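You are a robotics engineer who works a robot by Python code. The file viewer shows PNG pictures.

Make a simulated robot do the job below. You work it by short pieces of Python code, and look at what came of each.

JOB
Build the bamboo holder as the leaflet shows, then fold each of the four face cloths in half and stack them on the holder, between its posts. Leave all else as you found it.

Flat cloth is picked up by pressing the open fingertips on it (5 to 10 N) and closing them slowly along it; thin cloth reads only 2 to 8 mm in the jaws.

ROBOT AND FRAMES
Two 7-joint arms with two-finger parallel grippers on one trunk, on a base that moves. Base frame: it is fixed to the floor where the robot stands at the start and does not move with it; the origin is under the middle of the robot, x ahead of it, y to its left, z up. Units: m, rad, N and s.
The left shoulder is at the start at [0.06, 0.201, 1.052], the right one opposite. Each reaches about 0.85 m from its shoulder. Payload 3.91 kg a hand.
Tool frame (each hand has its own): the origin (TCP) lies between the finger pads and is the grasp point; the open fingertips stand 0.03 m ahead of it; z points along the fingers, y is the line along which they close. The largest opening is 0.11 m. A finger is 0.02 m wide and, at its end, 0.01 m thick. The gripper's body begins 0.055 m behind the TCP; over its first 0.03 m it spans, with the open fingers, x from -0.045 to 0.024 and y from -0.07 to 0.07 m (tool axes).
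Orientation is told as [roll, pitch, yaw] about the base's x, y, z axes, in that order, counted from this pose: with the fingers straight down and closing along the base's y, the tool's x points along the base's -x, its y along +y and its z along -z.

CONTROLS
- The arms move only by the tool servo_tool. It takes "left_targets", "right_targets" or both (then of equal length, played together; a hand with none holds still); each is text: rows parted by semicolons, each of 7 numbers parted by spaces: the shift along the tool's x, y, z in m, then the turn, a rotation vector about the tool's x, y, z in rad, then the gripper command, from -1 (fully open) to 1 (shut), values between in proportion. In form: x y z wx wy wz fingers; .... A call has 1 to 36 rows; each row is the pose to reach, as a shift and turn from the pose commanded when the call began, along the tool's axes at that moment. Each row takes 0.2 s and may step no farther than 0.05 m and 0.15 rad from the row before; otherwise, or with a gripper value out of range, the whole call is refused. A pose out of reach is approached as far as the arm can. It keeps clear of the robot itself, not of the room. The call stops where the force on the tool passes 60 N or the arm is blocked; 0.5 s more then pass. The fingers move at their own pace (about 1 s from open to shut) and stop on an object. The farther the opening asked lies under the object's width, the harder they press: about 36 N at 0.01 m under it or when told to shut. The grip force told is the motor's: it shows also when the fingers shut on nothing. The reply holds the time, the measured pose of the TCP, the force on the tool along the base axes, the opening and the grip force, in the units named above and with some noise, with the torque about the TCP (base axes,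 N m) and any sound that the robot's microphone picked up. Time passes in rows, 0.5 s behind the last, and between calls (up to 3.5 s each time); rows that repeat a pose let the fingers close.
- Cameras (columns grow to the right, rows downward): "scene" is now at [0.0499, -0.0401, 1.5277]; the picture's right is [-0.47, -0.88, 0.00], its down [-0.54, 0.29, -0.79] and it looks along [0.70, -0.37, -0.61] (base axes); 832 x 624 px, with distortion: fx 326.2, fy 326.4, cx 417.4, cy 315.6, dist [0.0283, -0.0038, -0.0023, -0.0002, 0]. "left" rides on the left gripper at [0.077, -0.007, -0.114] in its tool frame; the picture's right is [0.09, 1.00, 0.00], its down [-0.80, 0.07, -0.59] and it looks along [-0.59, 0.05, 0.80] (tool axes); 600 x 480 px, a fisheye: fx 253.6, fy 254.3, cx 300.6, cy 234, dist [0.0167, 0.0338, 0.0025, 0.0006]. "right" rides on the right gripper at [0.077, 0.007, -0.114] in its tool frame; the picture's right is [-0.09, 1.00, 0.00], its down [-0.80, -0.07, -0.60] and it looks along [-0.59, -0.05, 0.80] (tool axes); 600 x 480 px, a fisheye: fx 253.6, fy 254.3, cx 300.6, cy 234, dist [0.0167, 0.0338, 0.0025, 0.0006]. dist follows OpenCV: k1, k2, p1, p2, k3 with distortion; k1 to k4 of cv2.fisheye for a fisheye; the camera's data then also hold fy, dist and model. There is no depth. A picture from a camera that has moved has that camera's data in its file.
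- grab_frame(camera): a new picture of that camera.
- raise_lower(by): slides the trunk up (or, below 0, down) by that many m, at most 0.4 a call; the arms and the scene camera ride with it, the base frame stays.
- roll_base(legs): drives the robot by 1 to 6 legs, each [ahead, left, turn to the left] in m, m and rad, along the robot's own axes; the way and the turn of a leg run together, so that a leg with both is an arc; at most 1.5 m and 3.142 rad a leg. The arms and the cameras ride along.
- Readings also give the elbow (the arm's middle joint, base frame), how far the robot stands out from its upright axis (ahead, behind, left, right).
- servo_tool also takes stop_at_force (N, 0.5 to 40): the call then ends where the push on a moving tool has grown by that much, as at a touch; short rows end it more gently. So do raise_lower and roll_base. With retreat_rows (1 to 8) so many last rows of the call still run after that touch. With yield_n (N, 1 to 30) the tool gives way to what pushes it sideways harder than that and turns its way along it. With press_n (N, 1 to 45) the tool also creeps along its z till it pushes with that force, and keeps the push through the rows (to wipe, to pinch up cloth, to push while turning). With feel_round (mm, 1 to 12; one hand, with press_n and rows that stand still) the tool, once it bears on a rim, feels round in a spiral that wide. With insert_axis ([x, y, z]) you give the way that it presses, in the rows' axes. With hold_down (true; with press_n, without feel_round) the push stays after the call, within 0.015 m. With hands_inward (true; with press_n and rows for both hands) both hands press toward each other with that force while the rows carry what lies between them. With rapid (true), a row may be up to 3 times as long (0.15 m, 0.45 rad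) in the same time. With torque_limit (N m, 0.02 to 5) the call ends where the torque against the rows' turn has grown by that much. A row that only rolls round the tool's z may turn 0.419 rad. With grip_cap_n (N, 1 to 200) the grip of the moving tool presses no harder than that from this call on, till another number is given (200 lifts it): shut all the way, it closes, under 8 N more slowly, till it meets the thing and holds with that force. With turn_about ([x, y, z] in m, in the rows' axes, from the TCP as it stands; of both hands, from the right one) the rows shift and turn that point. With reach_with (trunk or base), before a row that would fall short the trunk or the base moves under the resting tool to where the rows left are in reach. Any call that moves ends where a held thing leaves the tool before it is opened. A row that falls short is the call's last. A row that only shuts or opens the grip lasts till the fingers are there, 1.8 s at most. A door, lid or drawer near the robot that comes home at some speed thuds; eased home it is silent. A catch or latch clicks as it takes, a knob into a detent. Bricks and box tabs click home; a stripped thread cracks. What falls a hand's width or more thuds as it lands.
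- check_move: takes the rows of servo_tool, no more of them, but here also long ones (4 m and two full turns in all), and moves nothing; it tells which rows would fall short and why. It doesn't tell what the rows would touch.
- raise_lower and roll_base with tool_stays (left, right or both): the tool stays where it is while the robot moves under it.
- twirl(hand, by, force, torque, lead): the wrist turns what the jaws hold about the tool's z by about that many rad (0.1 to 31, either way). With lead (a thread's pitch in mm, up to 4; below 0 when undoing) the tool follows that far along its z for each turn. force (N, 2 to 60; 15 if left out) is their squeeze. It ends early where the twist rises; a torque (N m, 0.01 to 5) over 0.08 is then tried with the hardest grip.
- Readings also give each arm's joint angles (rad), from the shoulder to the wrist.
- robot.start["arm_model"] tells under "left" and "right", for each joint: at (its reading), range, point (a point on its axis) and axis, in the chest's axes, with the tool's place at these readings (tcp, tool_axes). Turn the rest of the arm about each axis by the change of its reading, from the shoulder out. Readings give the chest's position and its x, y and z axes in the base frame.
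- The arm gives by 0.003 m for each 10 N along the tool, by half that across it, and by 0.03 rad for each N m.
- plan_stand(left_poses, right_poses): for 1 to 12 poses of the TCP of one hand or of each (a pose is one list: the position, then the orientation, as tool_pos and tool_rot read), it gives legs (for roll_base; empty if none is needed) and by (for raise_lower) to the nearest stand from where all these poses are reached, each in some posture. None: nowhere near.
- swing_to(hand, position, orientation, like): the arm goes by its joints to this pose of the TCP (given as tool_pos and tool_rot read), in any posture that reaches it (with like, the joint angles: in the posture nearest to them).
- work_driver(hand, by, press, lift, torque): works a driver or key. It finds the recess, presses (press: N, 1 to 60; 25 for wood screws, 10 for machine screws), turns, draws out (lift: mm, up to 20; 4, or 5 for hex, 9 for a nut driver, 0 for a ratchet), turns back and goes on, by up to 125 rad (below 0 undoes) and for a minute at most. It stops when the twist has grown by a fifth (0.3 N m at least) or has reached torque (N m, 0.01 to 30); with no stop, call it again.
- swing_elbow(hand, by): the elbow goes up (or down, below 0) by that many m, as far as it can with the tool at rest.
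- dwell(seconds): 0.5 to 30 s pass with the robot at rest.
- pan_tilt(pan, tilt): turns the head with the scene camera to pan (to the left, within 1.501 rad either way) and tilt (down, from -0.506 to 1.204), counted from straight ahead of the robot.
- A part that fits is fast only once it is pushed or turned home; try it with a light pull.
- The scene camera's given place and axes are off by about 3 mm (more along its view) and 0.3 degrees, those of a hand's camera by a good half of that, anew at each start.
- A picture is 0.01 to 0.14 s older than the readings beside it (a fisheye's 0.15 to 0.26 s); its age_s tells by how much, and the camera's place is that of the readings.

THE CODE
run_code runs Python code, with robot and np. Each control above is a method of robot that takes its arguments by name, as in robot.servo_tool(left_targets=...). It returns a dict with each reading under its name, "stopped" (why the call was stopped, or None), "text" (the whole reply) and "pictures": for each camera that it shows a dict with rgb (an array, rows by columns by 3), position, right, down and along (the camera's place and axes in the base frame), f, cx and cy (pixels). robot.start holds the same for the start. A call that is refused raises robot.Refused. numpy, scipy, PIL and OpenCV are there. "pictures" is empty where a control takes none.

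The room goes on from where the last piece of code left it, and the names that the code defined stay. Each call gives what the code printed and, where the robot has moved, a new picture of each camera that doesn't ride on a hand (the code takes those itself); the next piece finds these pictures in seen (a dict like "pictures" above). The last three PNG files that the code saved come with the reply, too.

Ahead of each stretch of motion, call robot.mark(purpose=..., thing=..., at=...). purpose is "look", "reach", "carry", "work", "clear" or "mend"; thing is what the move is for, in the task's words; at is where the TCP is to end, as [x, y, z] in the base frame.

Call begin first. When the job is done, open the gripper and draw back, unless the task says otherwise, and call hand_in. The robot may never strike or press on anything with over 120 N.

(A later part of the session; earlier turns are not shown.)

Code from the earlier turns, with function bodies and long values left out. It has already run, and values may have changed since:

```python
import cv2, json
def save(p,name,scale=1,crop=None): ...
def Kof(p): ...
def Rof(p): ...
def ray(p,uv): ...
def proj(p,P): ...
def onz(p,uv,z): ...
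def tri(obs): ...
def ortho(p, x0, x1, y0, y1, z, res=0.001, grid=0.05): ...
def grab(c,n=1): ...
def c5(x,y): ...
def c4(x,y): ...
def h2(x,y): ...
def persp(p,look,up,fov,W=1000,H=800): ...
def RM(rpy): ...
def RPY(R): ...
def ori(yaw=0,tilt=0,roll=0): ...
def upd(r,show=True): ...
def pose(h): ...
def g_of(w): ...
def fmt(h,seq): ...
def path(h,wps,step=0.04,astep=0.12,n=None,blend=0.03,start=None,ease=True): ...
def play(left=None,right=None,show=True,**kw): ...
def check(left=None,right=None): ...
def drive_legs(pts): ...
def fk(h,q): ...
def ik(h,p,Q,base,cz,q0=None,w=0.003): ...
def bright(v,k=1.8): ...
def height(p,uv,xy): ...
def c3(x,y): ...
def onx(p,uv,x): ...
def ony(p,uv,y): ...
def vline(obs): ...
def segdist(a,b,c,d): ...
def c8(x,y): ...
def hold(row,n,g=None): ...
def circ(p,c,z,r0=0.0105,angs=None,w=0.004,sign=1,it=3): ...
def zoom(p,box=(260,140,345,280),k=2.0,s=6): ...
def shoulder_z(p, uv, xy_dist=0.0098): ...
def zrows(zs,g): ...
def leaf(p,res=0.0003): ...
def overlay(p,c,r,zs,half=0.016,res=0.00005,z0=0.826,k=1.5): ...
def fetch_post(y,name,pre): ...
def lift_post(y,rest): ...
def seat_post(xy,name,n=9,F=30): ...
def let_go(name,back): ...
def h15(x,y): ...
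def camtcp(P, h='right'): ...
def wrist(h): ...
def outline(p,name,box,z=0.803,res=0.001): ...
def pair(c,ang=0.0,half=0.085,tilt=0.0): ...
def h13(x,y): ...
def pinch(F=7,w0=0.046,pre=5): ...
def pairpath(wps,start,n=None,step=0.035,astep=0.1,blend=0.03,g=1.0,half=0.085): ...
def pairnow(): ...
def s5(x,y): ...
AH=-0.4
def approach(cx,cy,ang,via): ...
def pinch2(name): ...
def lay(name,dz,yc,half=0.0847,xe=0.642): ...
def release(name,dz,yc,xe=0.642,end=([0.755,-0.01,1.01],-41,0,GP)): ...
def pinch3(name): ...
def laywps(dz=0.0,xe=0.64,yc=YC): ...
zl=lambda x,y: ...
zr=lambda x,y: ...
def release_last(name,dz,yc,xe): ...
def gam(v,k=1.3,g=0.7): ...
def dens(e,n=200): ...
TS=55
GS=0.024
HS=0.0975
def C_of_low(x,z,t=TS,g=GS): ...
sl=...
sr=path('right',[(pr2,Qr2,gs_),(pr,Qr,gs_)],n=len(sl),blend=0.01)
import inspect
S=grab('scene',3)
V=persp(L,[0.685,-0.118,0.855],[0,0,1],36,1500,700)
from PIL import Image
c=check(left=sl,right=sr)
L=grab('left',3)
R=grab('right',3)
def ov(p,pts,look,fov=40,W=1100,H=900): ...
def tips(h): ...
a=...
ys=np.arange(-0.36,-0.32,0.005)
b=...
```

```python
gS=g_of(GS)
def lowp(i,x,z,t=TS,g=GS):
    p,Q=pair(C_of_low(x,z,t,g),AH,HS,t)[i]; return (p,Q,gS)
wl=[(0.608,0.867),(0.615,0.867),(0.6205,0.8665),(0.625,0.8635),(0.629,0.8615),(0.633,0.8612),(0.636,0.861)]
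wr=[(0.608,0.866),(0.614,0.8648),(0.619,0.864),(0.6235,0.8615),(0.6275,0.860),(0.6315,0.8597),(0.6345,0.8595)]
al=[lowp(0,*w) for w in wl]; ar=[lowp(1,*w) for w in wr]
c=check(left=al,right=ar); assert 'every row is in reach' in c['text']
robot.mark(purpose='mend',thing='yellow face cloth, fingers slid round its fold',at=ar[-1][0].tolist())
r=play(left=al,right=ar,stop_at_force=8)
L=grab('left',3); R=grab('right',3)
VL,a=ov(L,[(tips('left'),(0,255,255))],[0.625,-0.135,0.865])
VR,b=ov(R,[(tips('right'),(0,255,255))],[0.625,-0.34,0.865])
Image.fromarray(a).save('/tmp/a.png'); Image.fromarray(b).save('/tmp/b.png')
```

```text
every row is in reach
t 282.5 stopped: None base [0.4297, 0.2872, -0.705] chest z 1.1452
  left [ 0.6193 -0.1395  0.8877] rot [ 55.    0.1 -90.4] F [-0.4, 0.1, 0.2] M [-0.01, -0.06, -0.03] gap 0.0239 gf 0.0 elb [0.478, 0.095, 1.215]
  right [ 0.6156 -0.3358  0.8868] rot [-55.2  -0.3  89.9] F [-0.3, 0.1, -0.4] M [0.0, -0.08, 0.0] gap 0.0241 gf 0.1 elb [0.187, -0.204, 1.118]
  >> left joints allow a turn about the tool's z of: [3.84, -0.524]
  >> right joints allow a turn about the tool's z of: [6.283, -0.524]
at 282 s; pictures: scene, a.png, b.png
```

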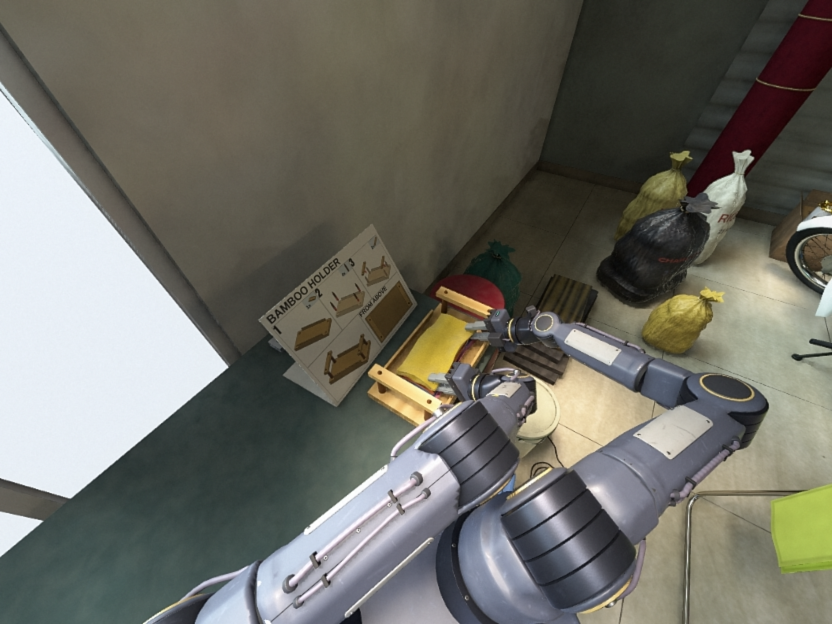

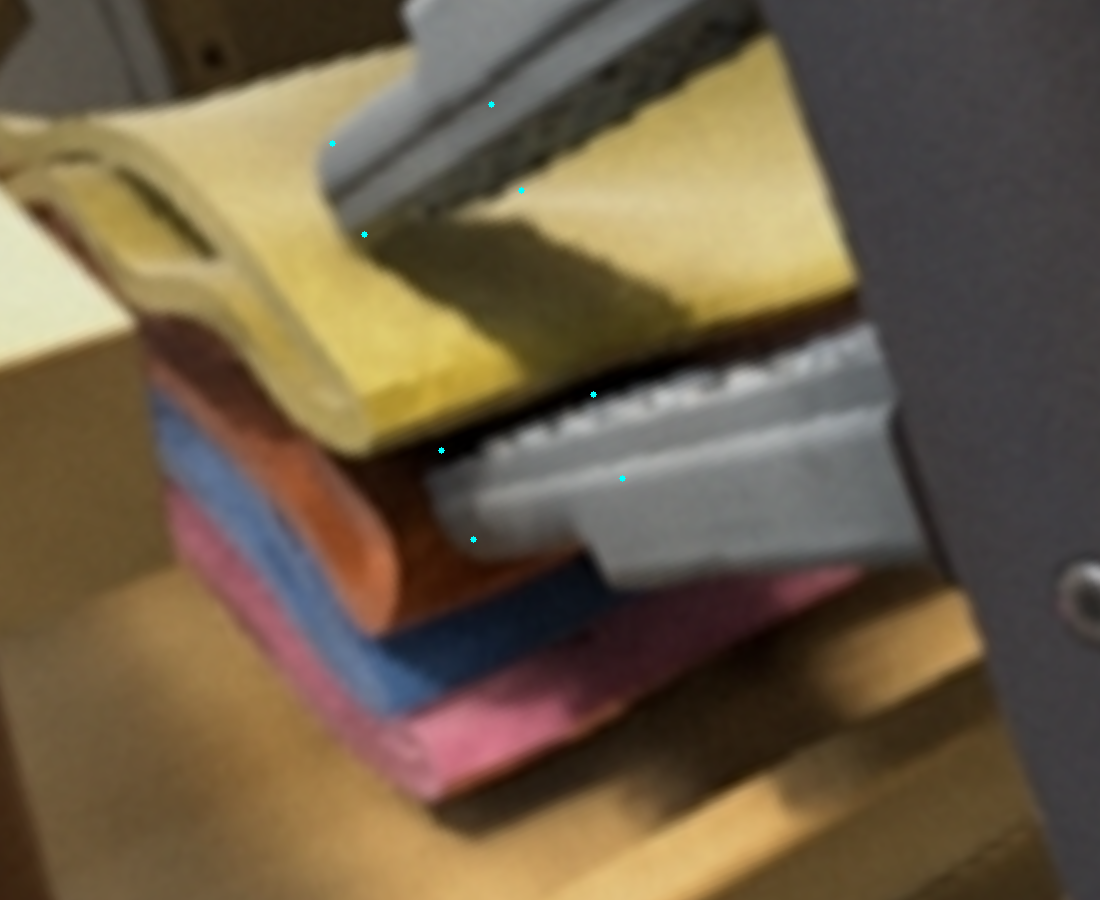

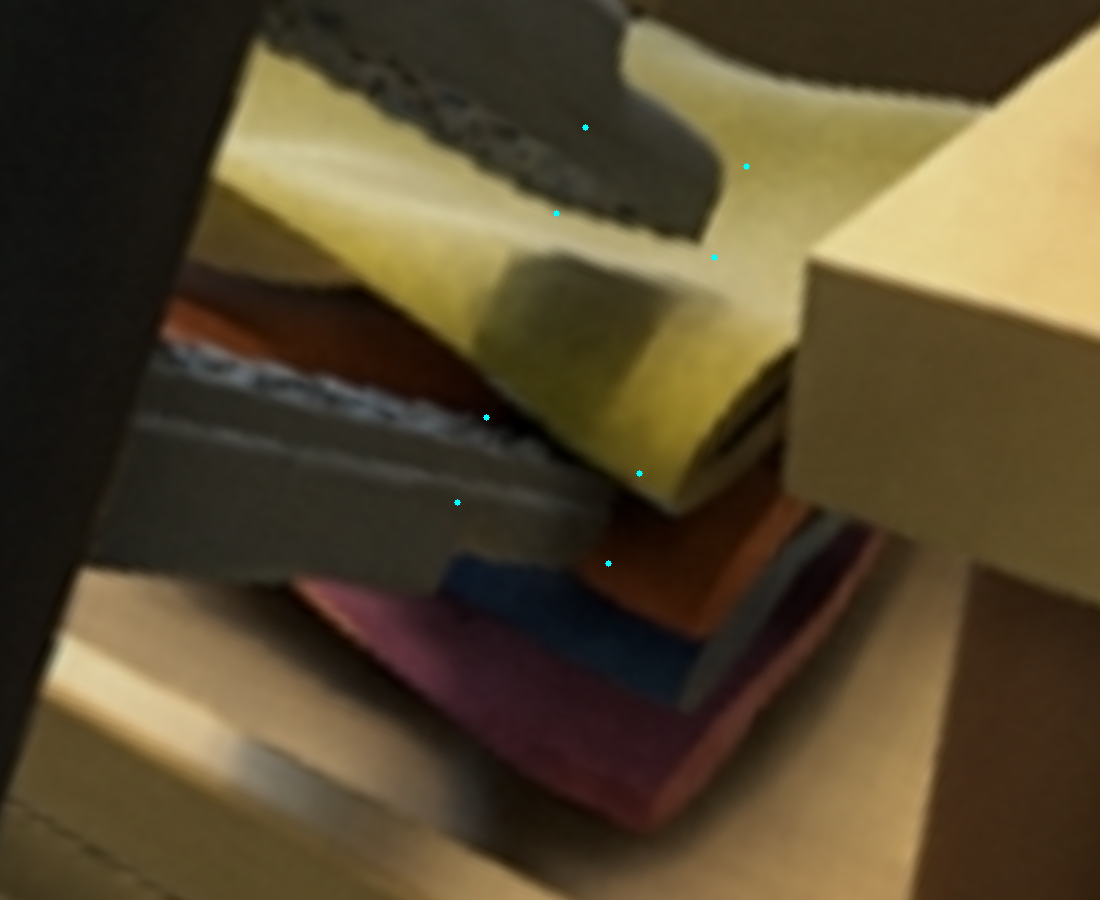

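```python
for nm,px in (('yellow tip',(368,428)),('orange tip',(380,622)),('blue tip',(397,705)),('pink',(432,790))):
    for y in (-0.115,-0.118): print(nm,y,np.round(ony(VL,px,y),4))
for nm,px in (('yellow tip',(675,505)),('orange tip',(705,630)),('blue tip',(688,703)),('pink',(655,825))):
    for y in (-0.355,-0.358): print(nm,y,np.round(ony(VR,px,y),4))
print(pairnow())
S=grab('scene',3)
Image.fromarray(S['rgb'][270:440,370:540]).resize((1020,1020),Image.BICUBIC).save('/tmp/c.png')
```

```text
yellow tip -0.115 [[ 0.6255 -0.115   0.8748]]
yellow tip -0.118 [[ 0.6311 -0.118   0.8708]]
orange tip -0.115 [[ 0.6261 -0.115   0.8517]]
orange tip -0.118 [[ 0.6318 -0.118   0.8464]]
blue tip -0.115 [[ 0.6239 -0.115   0.8424]]
blue tip -0.118 [[ 0.6295 -0.118   0.8365]]
pink -0.115 [[ 0.6178 -0.115   0.8354]]
pink -0.118 [[ 0.623  -0.118   0.8292]]
yellow tip -0.355 [[ 0.6244 -0.355   0.8643]]
yellow tip -0.358 [[ 0.6189 -0.358   0.8686]]
orange tip -0.355 [[ 0.6327 -0.355   0.8433]]
orange tip -0.358 [[ 0.6267 -0.358   0.8487]]
blue tip -0.355 [[ 0.6298 -0.355   0.8351]]
blue tip -0.358 [[ 0.624  -0.358   0.8409]]
pink -0.355 [[ 0.6237 -0.355   0.8216]]
pink -0.358 [[ 0.6182 -0.358   0.8281]]
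(array([ 0.6421, -0.2377,  0.8701]), np.float64(-1.0656467282649613), np.float64(0.09807581051225886))
at 282 s; pictures: c.png
```

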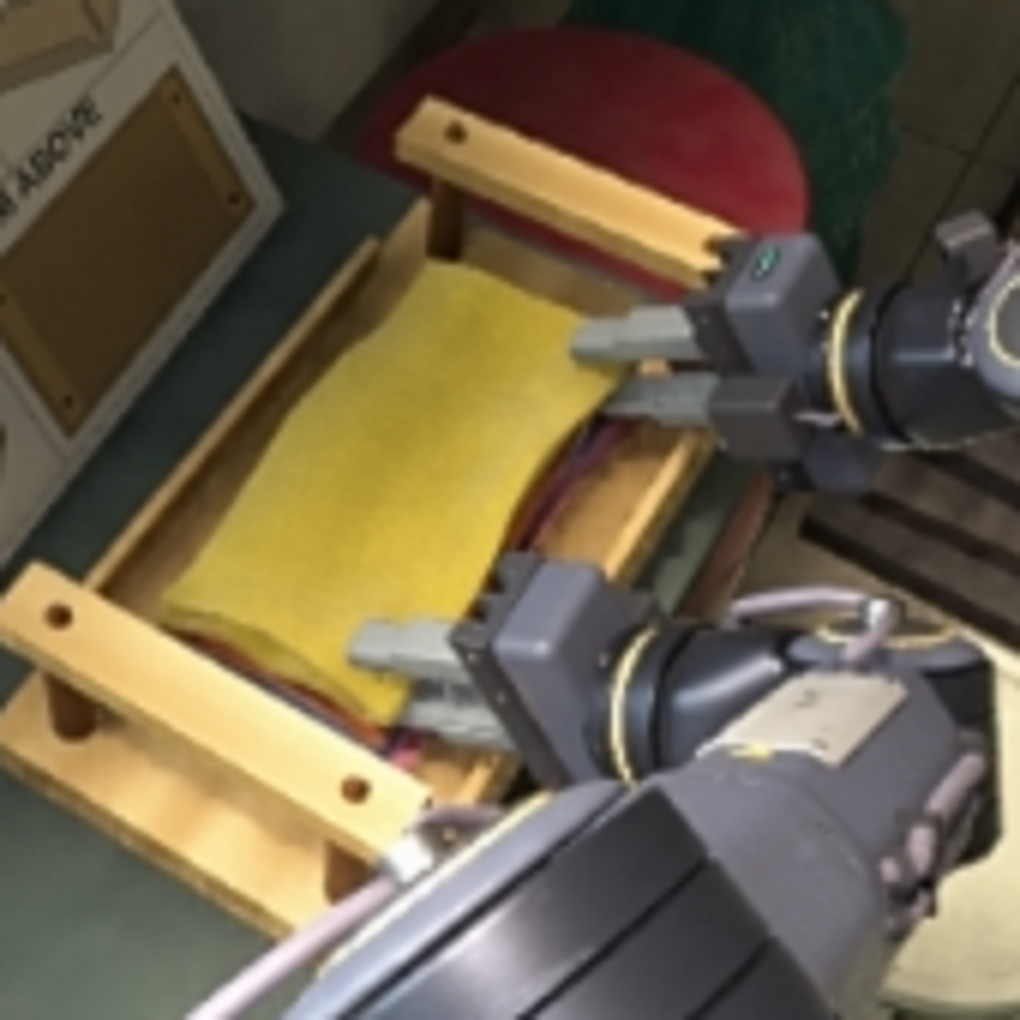

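```python
robot.mark(purpose='mend',thing='yellow face cloth, gripped at its fold',at=ar[-1][0].tolist())
cl=[(al[-1][0],al[-1][1],1.0)]; cr=[(ar[-1][0],ar[-1][1],1.0)]
r=play(left=cl*2,right=cr*2,grip_cap_n=30)
L=grab('left',2); R=grab('right',2)
VL,a=ov(L,[],[0.63,-0.135,0.865])
VR,b=ov(R,[],[0.63,-0.34,0.865])
Image.fromarray(np.hstack([a,b])).resize((1650,675)).save('/tmp/a.png')
c0,an,hf=pairnow(); print(c0,an,hf)
YP=c0[1]; HP=hf
peel=[([0.652,YP,0.888],an,52),([0.678,YP,0.918],an,42),([0.712,YP,0.943],an,28),([0.748,YP,0.963],an,14),([0.772,YP,0.99],an,8)]
pl,pr=pairpath(peel,(c0,an,55),step=0.018,astep=0.09,blend=0.012,half=hf)
print(len(pl)); c=check(left=pl,right=pr)
```

```text
t 283.6 stopped: None base [0.4297, 0.2872, -0.705] chest z 1.1452
  left [ 0.6189 -0.1405  0.8886] rot [ 54.9  -0.1 -90.3] F [-0.1, 0.3, 0.5] M [-0.02, -0.04, -0.04] gap 0.0049 gf 35.6 elb [0.478, 0.095, 1.215]
  right [ 0.6164 -0.3339  0.8867] rot [-54.9   0.1  89.5] F [0.2, 0.0, -0.4] M [-0.03, 0.0, 0.02] gap 0.0049 gf 33.8 elb [0.187, -0.205, 1.121]
  >> left joints allow a turn about the tool's z of: [3.84, -0.524]
  >> right joints allow a turn about the tool's z of: [6.283, -0.524]
[ 0.6422 -0.2374  0.8704] -0.7404790679585951 0.09675682637994884
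12
every row is in reach
at 284 s; pictures: scene, a.png
```

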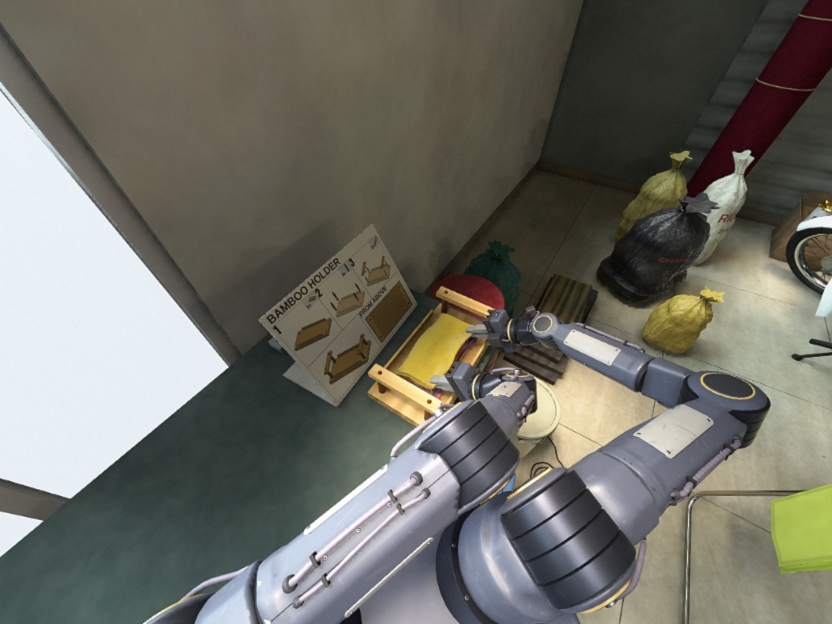

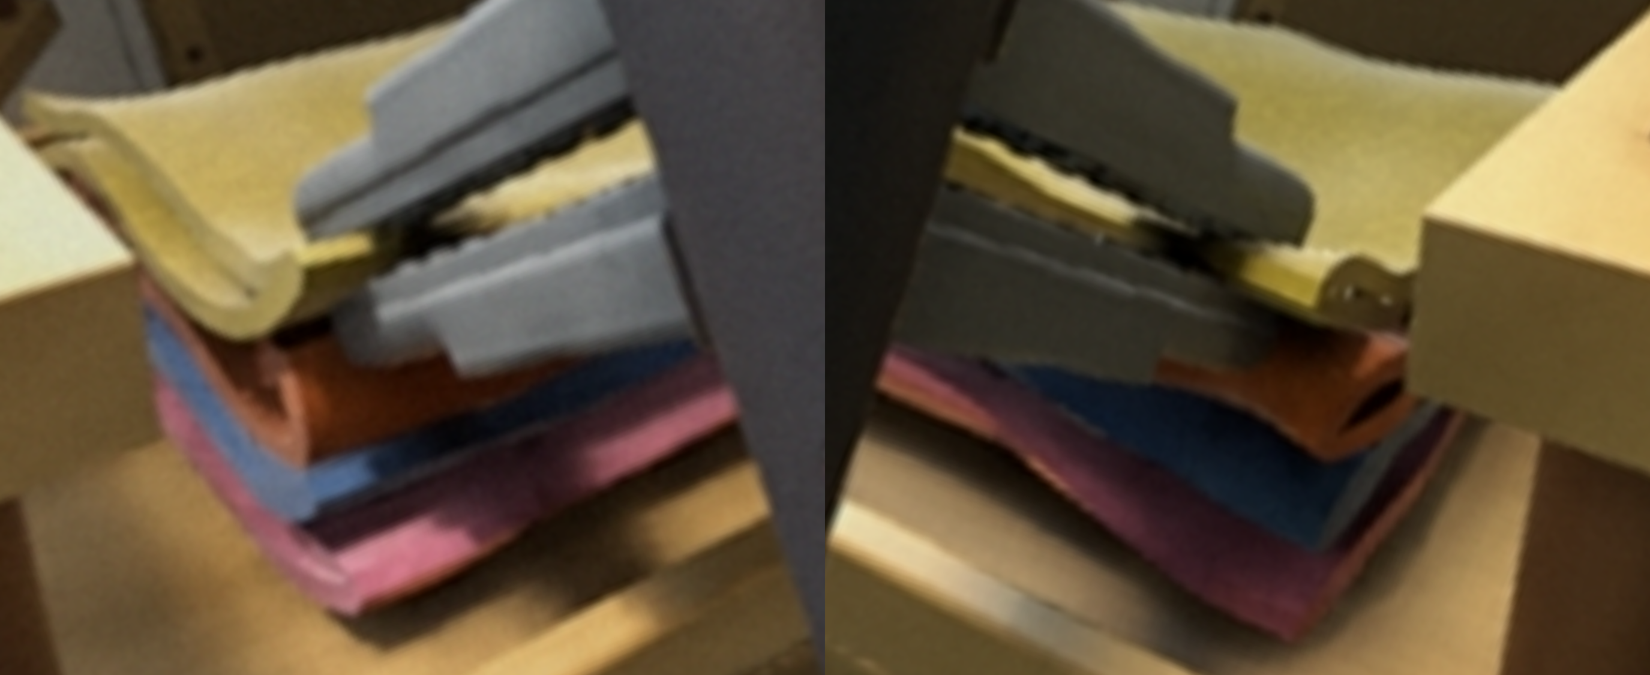

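```python
peel=[([0.645,YP,0.887],an,53),([0.676,YP,0.917],an,42),([0.712,YP,0.943],an,28),([0.748,YP,0.963],an,14),([0.770,YP,0.985],an,8)]
pl,pr=pairpath(peel,(c0,an,55),step=0.018,astep=0.09,blend=0.008,half=hf)
c=check(left=pl,right=pr); assert 'every row is in reach' in c['text']
robot.mark(purpose='mend',thing="yellow face cloth, lifted off the orange cloth's hem",at=pr[-1][0].tolist())
r=play(left=pl,right=pr)
L=grab('left',3); R=grab('right',3); S=grab('scene',3)
Image.fromarray(L['rgb']).resize((1200,960),Image.BICUBIC).save('/tmp/a.png')
Image.fromarray(R['rgb']).resize((1200,960),Image.BICUBIC).save('/tmp/b.png')
Image.fromarray(S['rgb'][270:440,350:520]).resize((1020,1020),Image.BICUBIC).save('/tmp/c.png')
```

```text
every row is in reach
t 286.6 stopped: None base [0.4297, 0.2872, -0.705] chest z 1.1452
  left [ 0.7672 -0.1399  1.0144] rot [  8.1  -0.1 -90.8] F [0.0, 0.1, -0.3] M [-0.05, -0.12, -0.01] gap 0.0049 gf 35.4 elb [0.71, 0.148, 1.347]
  right [ 0.7643 -0.3347  1.0145] rot [-8.2  0.  89.2] F [0.4, 0.1, -0.7] M [-0.01, -0.06, 0.0] gap 0.0049 gf 33.6 elb [0.459, -0.197, 1.28]
  >> left joints allow a turn about the tool's z of: [3.142, -3.665]
  >> right joints allow a turn about the tool's z of: [5.585, -1.047]
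at 287 s; pictures: scene, a.png, b.png, c.png
```

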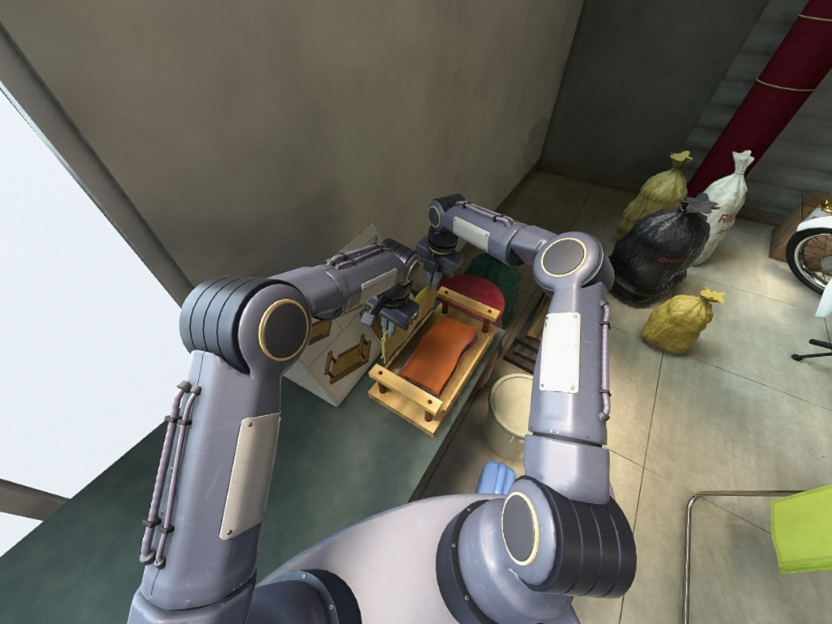

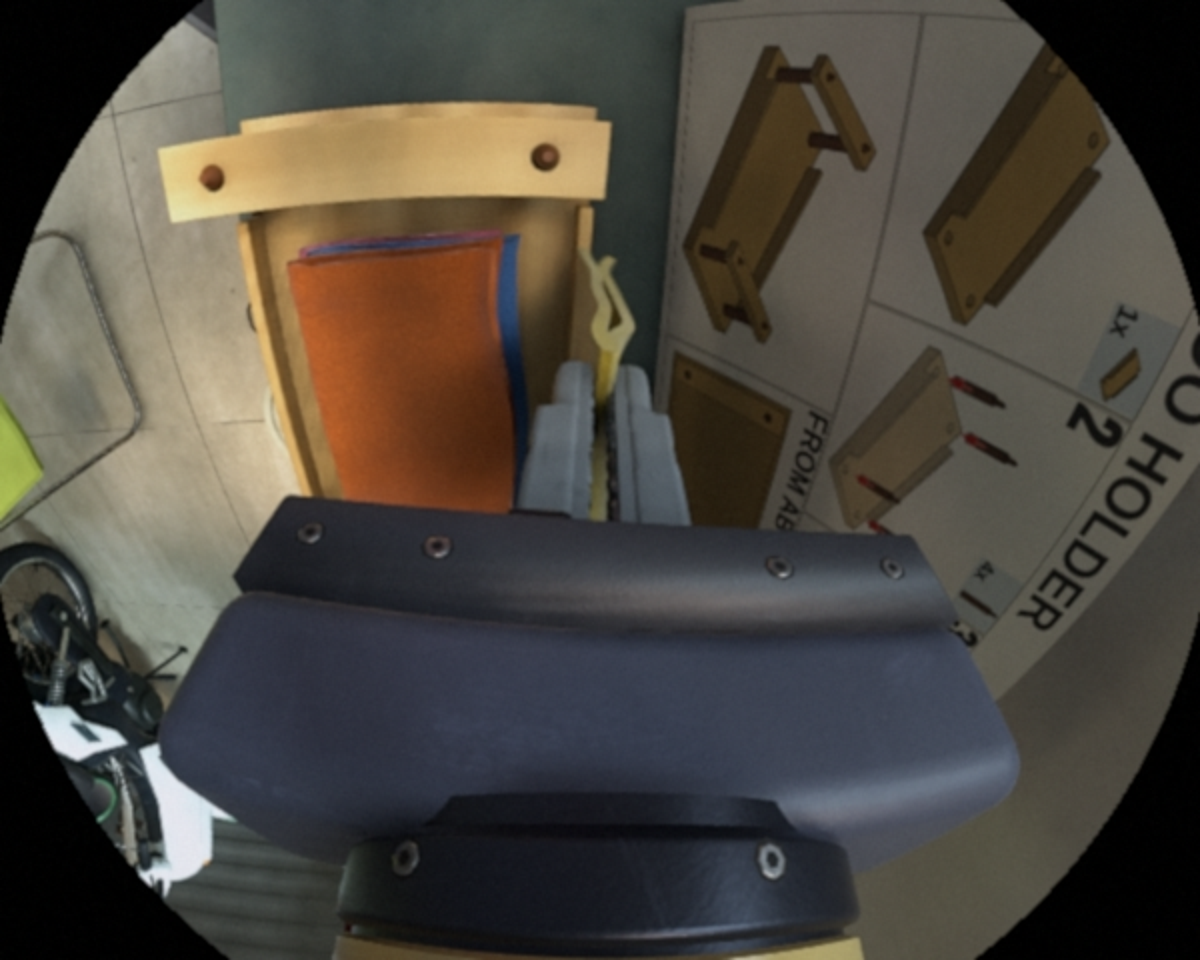

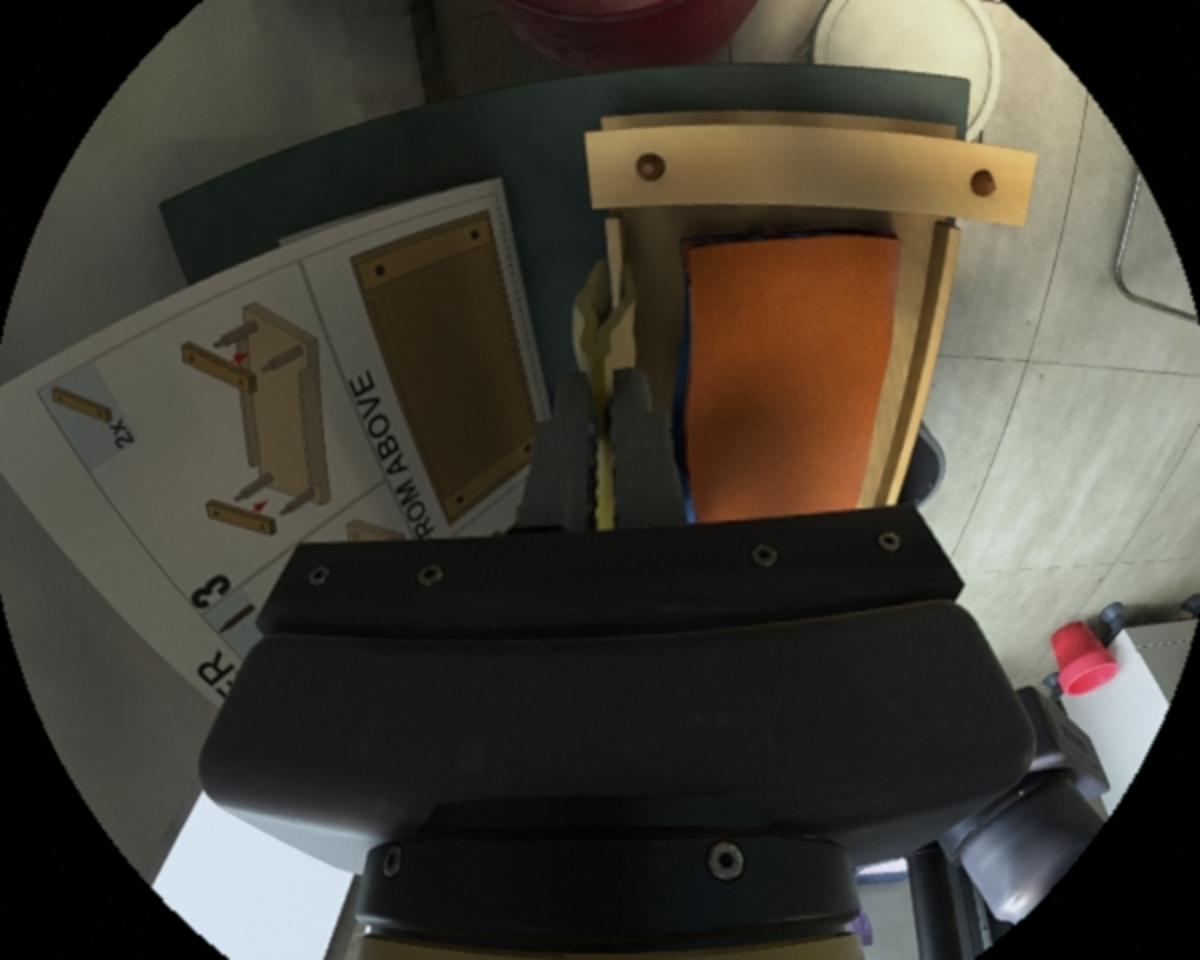

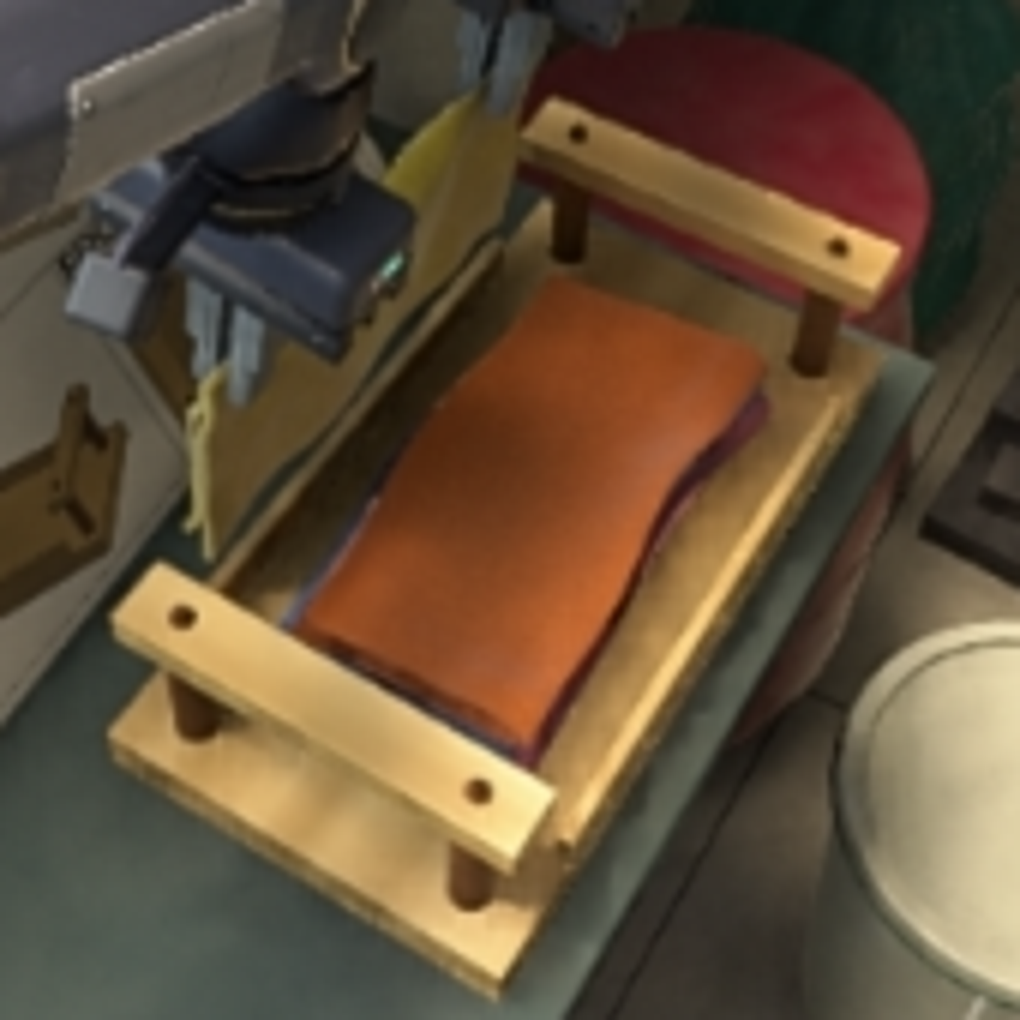

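```python
a=ortho(L,0.58,0.80,-0.25,-0.08,0.857,0.00025,0.01*2); b=ortho(R,0.58,0.80,-0.39,-0.22,0.857,0.00025,0.02)
Image.fromarray(np.hstack([a,b])).save('/tmp/a.png')
VL=persp(L,[0.775,-0.12,0.91],[0,1,0],36,900,900); VR=persp(R,[0.772,-0.355,0.91],[0,-1,0],36,900,900)
Image.fromarray(np.hstack([VL['rgb'],VR['rgb']])).save('/tmp/b.png')
VS=persp(S,[0.775,-0.23,0.92],[0,0,1],24,1200,1100)
Image.fromarray(VS['rgb']).save('/tmp/c.png')
print(L['position'],R['position'],S['position'])
```

```text
[ 0.7457 -0.0609  1.1263] [ 0.7407 -0.4109  1.1275] [0.4526 0.2338 1.6056]
at 287 s; pictures: a.png, b.png, c.png
```

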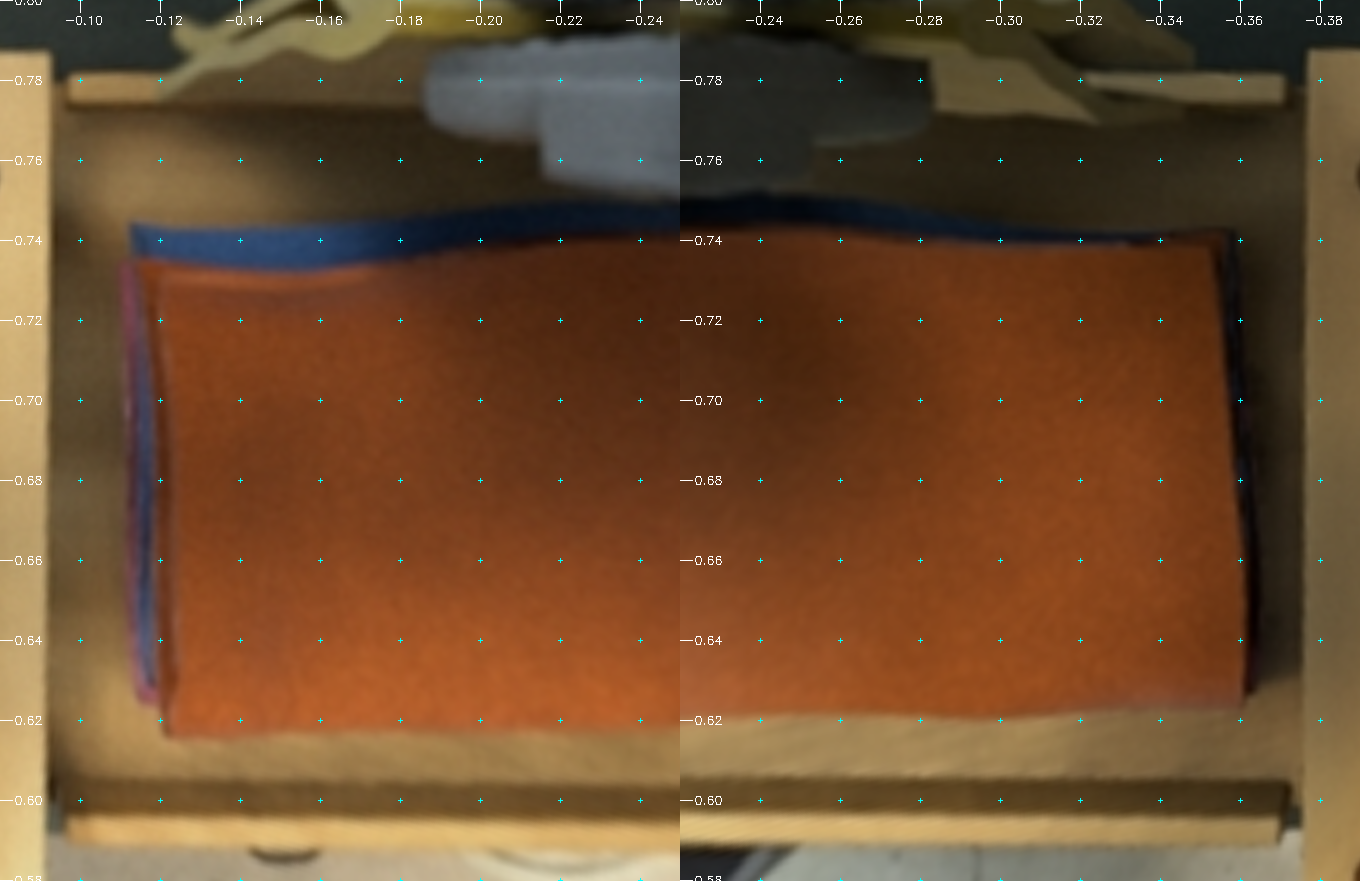

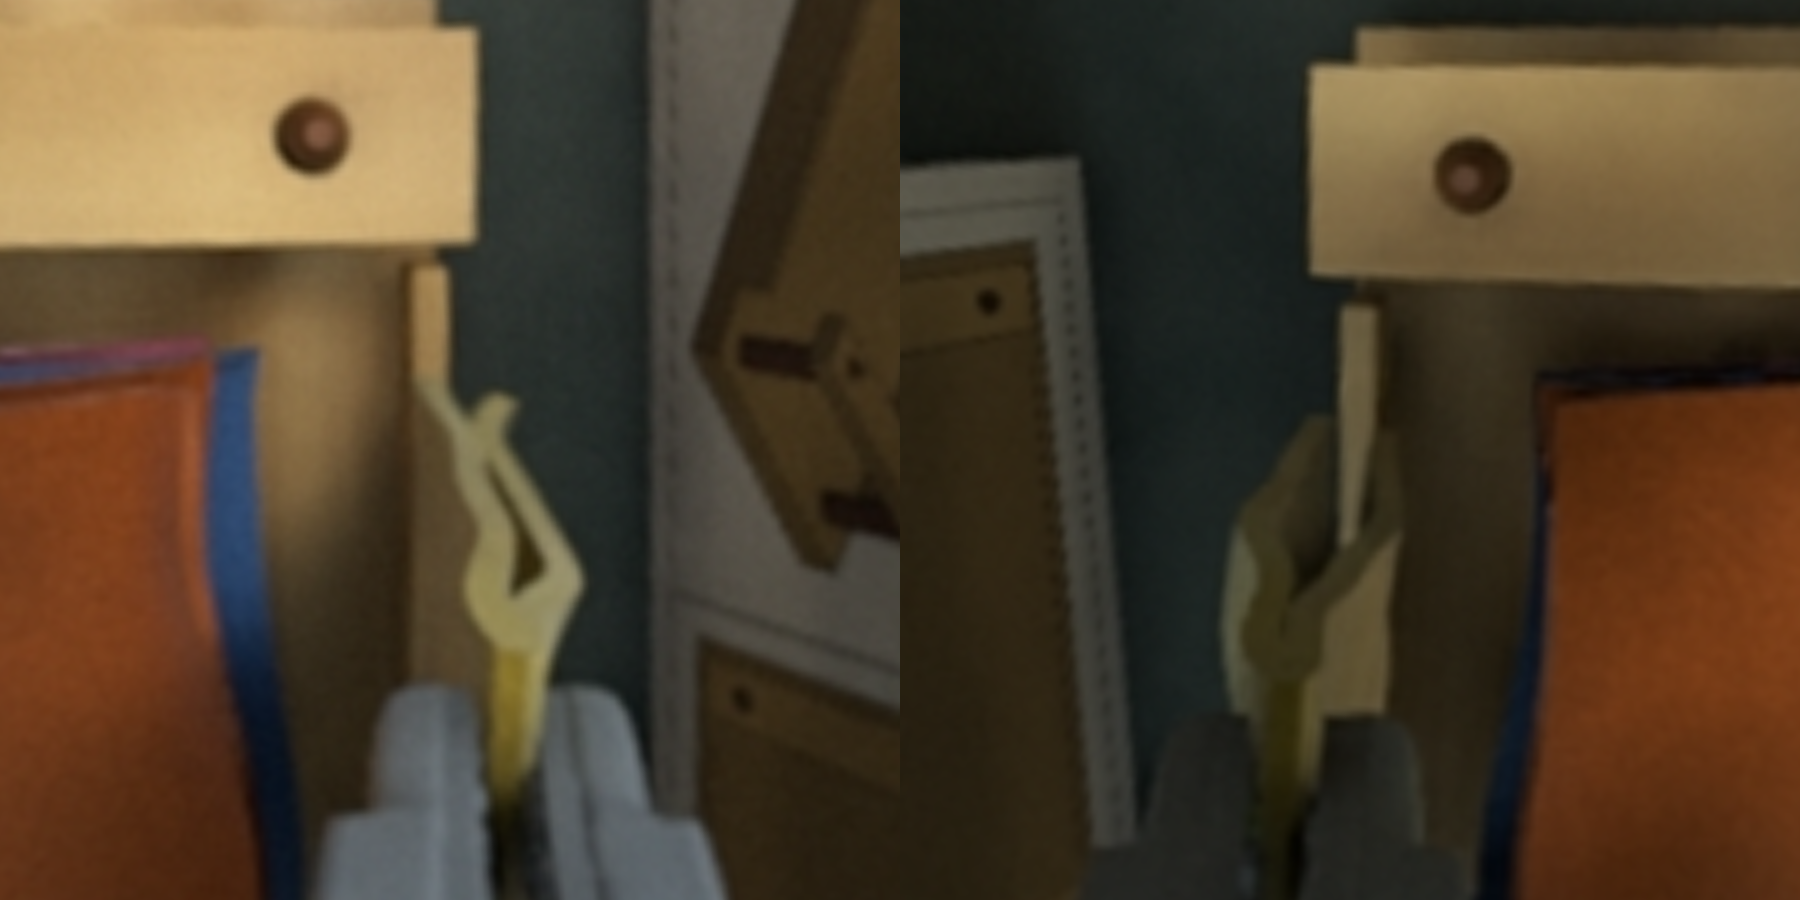

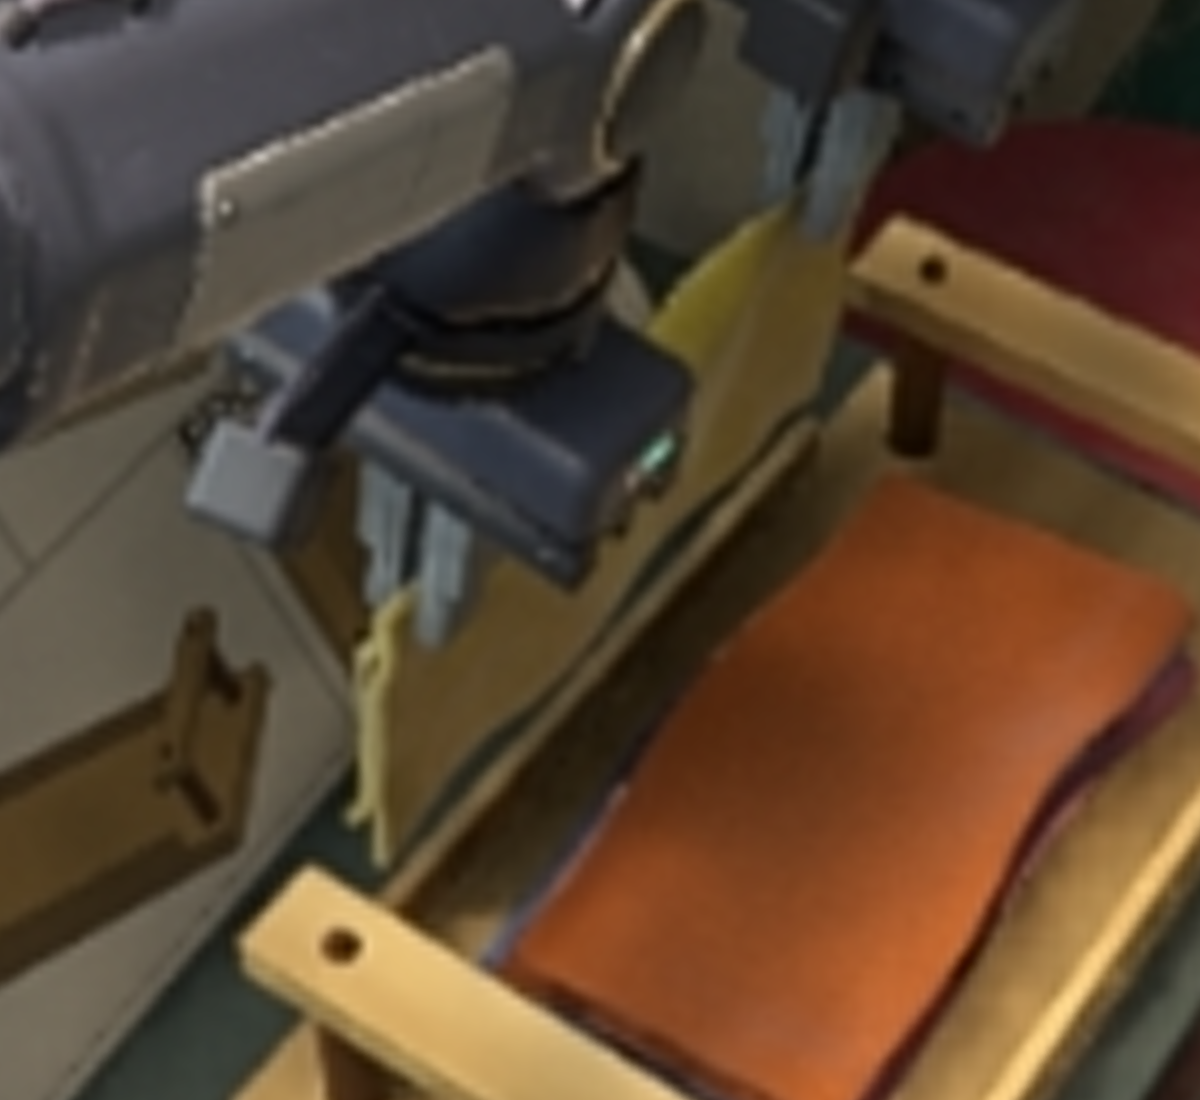

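```python
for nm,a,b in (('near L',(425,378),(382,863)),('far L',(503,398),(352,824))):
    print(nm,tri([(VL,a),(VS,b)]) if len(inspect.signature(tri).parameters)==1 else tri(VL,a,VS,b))
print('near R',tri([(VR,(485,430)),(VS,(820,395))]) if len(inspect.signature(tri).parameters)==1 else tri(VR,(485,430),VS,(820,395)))
# hem of the near layer, assuming x
for px in [(400,835),(440,790),(500,725),(560,675),(600,620),(650,560),(720,485),(780,425),(812,398)]:
    print(px,[np.round(onx(VS,px,x)[0],3) for x in (0.765,0.772)])
print(pairnow())
```

```text
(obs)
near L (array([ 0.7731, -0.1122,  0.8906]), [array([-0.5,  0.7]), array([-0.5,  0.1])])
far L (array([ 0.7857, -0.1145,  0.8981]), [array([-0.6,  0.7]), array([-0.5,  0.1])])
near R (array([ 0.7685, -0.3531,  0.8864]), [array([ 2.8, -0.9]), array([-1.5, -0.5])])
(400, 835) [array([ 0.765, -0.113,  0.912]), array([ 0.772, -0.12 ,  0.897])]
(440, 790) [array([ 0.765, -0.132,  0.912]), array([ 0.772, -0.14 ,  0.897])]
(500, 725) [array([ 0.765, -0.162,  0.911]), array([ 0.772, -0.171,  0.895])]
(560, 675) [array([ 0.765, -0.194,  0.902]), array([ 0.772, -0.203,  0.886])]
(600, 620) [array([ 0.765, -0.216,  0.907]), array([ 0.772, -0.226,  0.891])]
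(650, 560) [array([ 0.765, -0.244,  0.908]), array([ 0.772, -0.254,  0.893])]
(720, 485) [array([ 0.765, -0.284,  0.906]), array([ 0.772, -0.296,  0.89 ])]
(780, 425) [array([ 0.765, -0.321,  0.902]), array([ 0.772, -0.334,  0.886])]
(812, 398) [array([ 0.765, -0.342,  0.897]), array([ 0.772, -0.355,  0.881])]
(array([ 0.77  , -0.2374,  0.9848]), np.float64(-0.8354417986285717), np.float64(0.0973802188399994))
at 287 s; pictures: none, as the robot has not moved
```

```python
z0=0.856; Y2=-0.240; A2=0.8
c0,an,hf=pairnow()
W=[([0.731,Y2,z0+0.101],A2,10),([0.718,Y2,z0+0.092],A2,12),([0.700,Y2,z0+0.076],A2,16),([0.675,Y2,z0+0.052],A2,24),([0.653,Y2,z0+0.031],A2,31),([0.638,Y2,z0+0.018],A2,35)]
ll,lr=pairpath(W,(c0,an,8),step=0.0115,astep=0.09,blend=0.006,half=hf)
print(len(ll)); c=check(left=ll,right=lr); assert 'every row is in reach' in c['text']
robot.mark(purpose='mend',thing='yellow face cloth, laid folded on the stack again',at=lr[-1][0].tolist())
r=play(left=ll,right=lr)
L=grab('left',3); R=grab('right',3); S=grab('scene',3)
VL=persp(L,[0.68,-0.125,0.86],[0,0,1],50,1100,800); VR=persp(R,[0.68,-0.35,0.86],[0,0,1],50,1100,800)
Image.fromarray(VL['rgb']).save('/tmp/a.png'); Image.fromarray(VR['rgb']).save('/tmp/b.png')
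Image.fromarray(S['rgb'][270:440,350:520]).resize((1020,1020),Image.BICUBIC).save('/tmp/c.png')
```

```text
17
every row is in reach
t 291.2 stopped: None base [0.4297, 0.2872, -0.705] chest z 1.1452
  left [ 0.6196 -0.1424  0.8986] rot [ 35.    0.  -89.3] F [0.1, 0.0, 0.0] M [-0.02, 0.11, -0.01] gap 0.0047 gf 35.4 elb [0.531, 0.095, 1.271]
  right [ 0.6225 -0.3371  0.8983] rot [-35.   -0.1  90.8] F [0.5, 0.4, -0.8] M [-0.05, 0.09, -0.03] gap 0.0049 gf 33.7 elb [0.263, -0.224, 1.23]
  >> left joints allow a turn about the tool's z of: [3.665, -2.618]
  >> right joints allow a turn about the tool's z of: [6.283, -0.873]
at 291 s; pictures: scene, a.png, b.png, c.png
```

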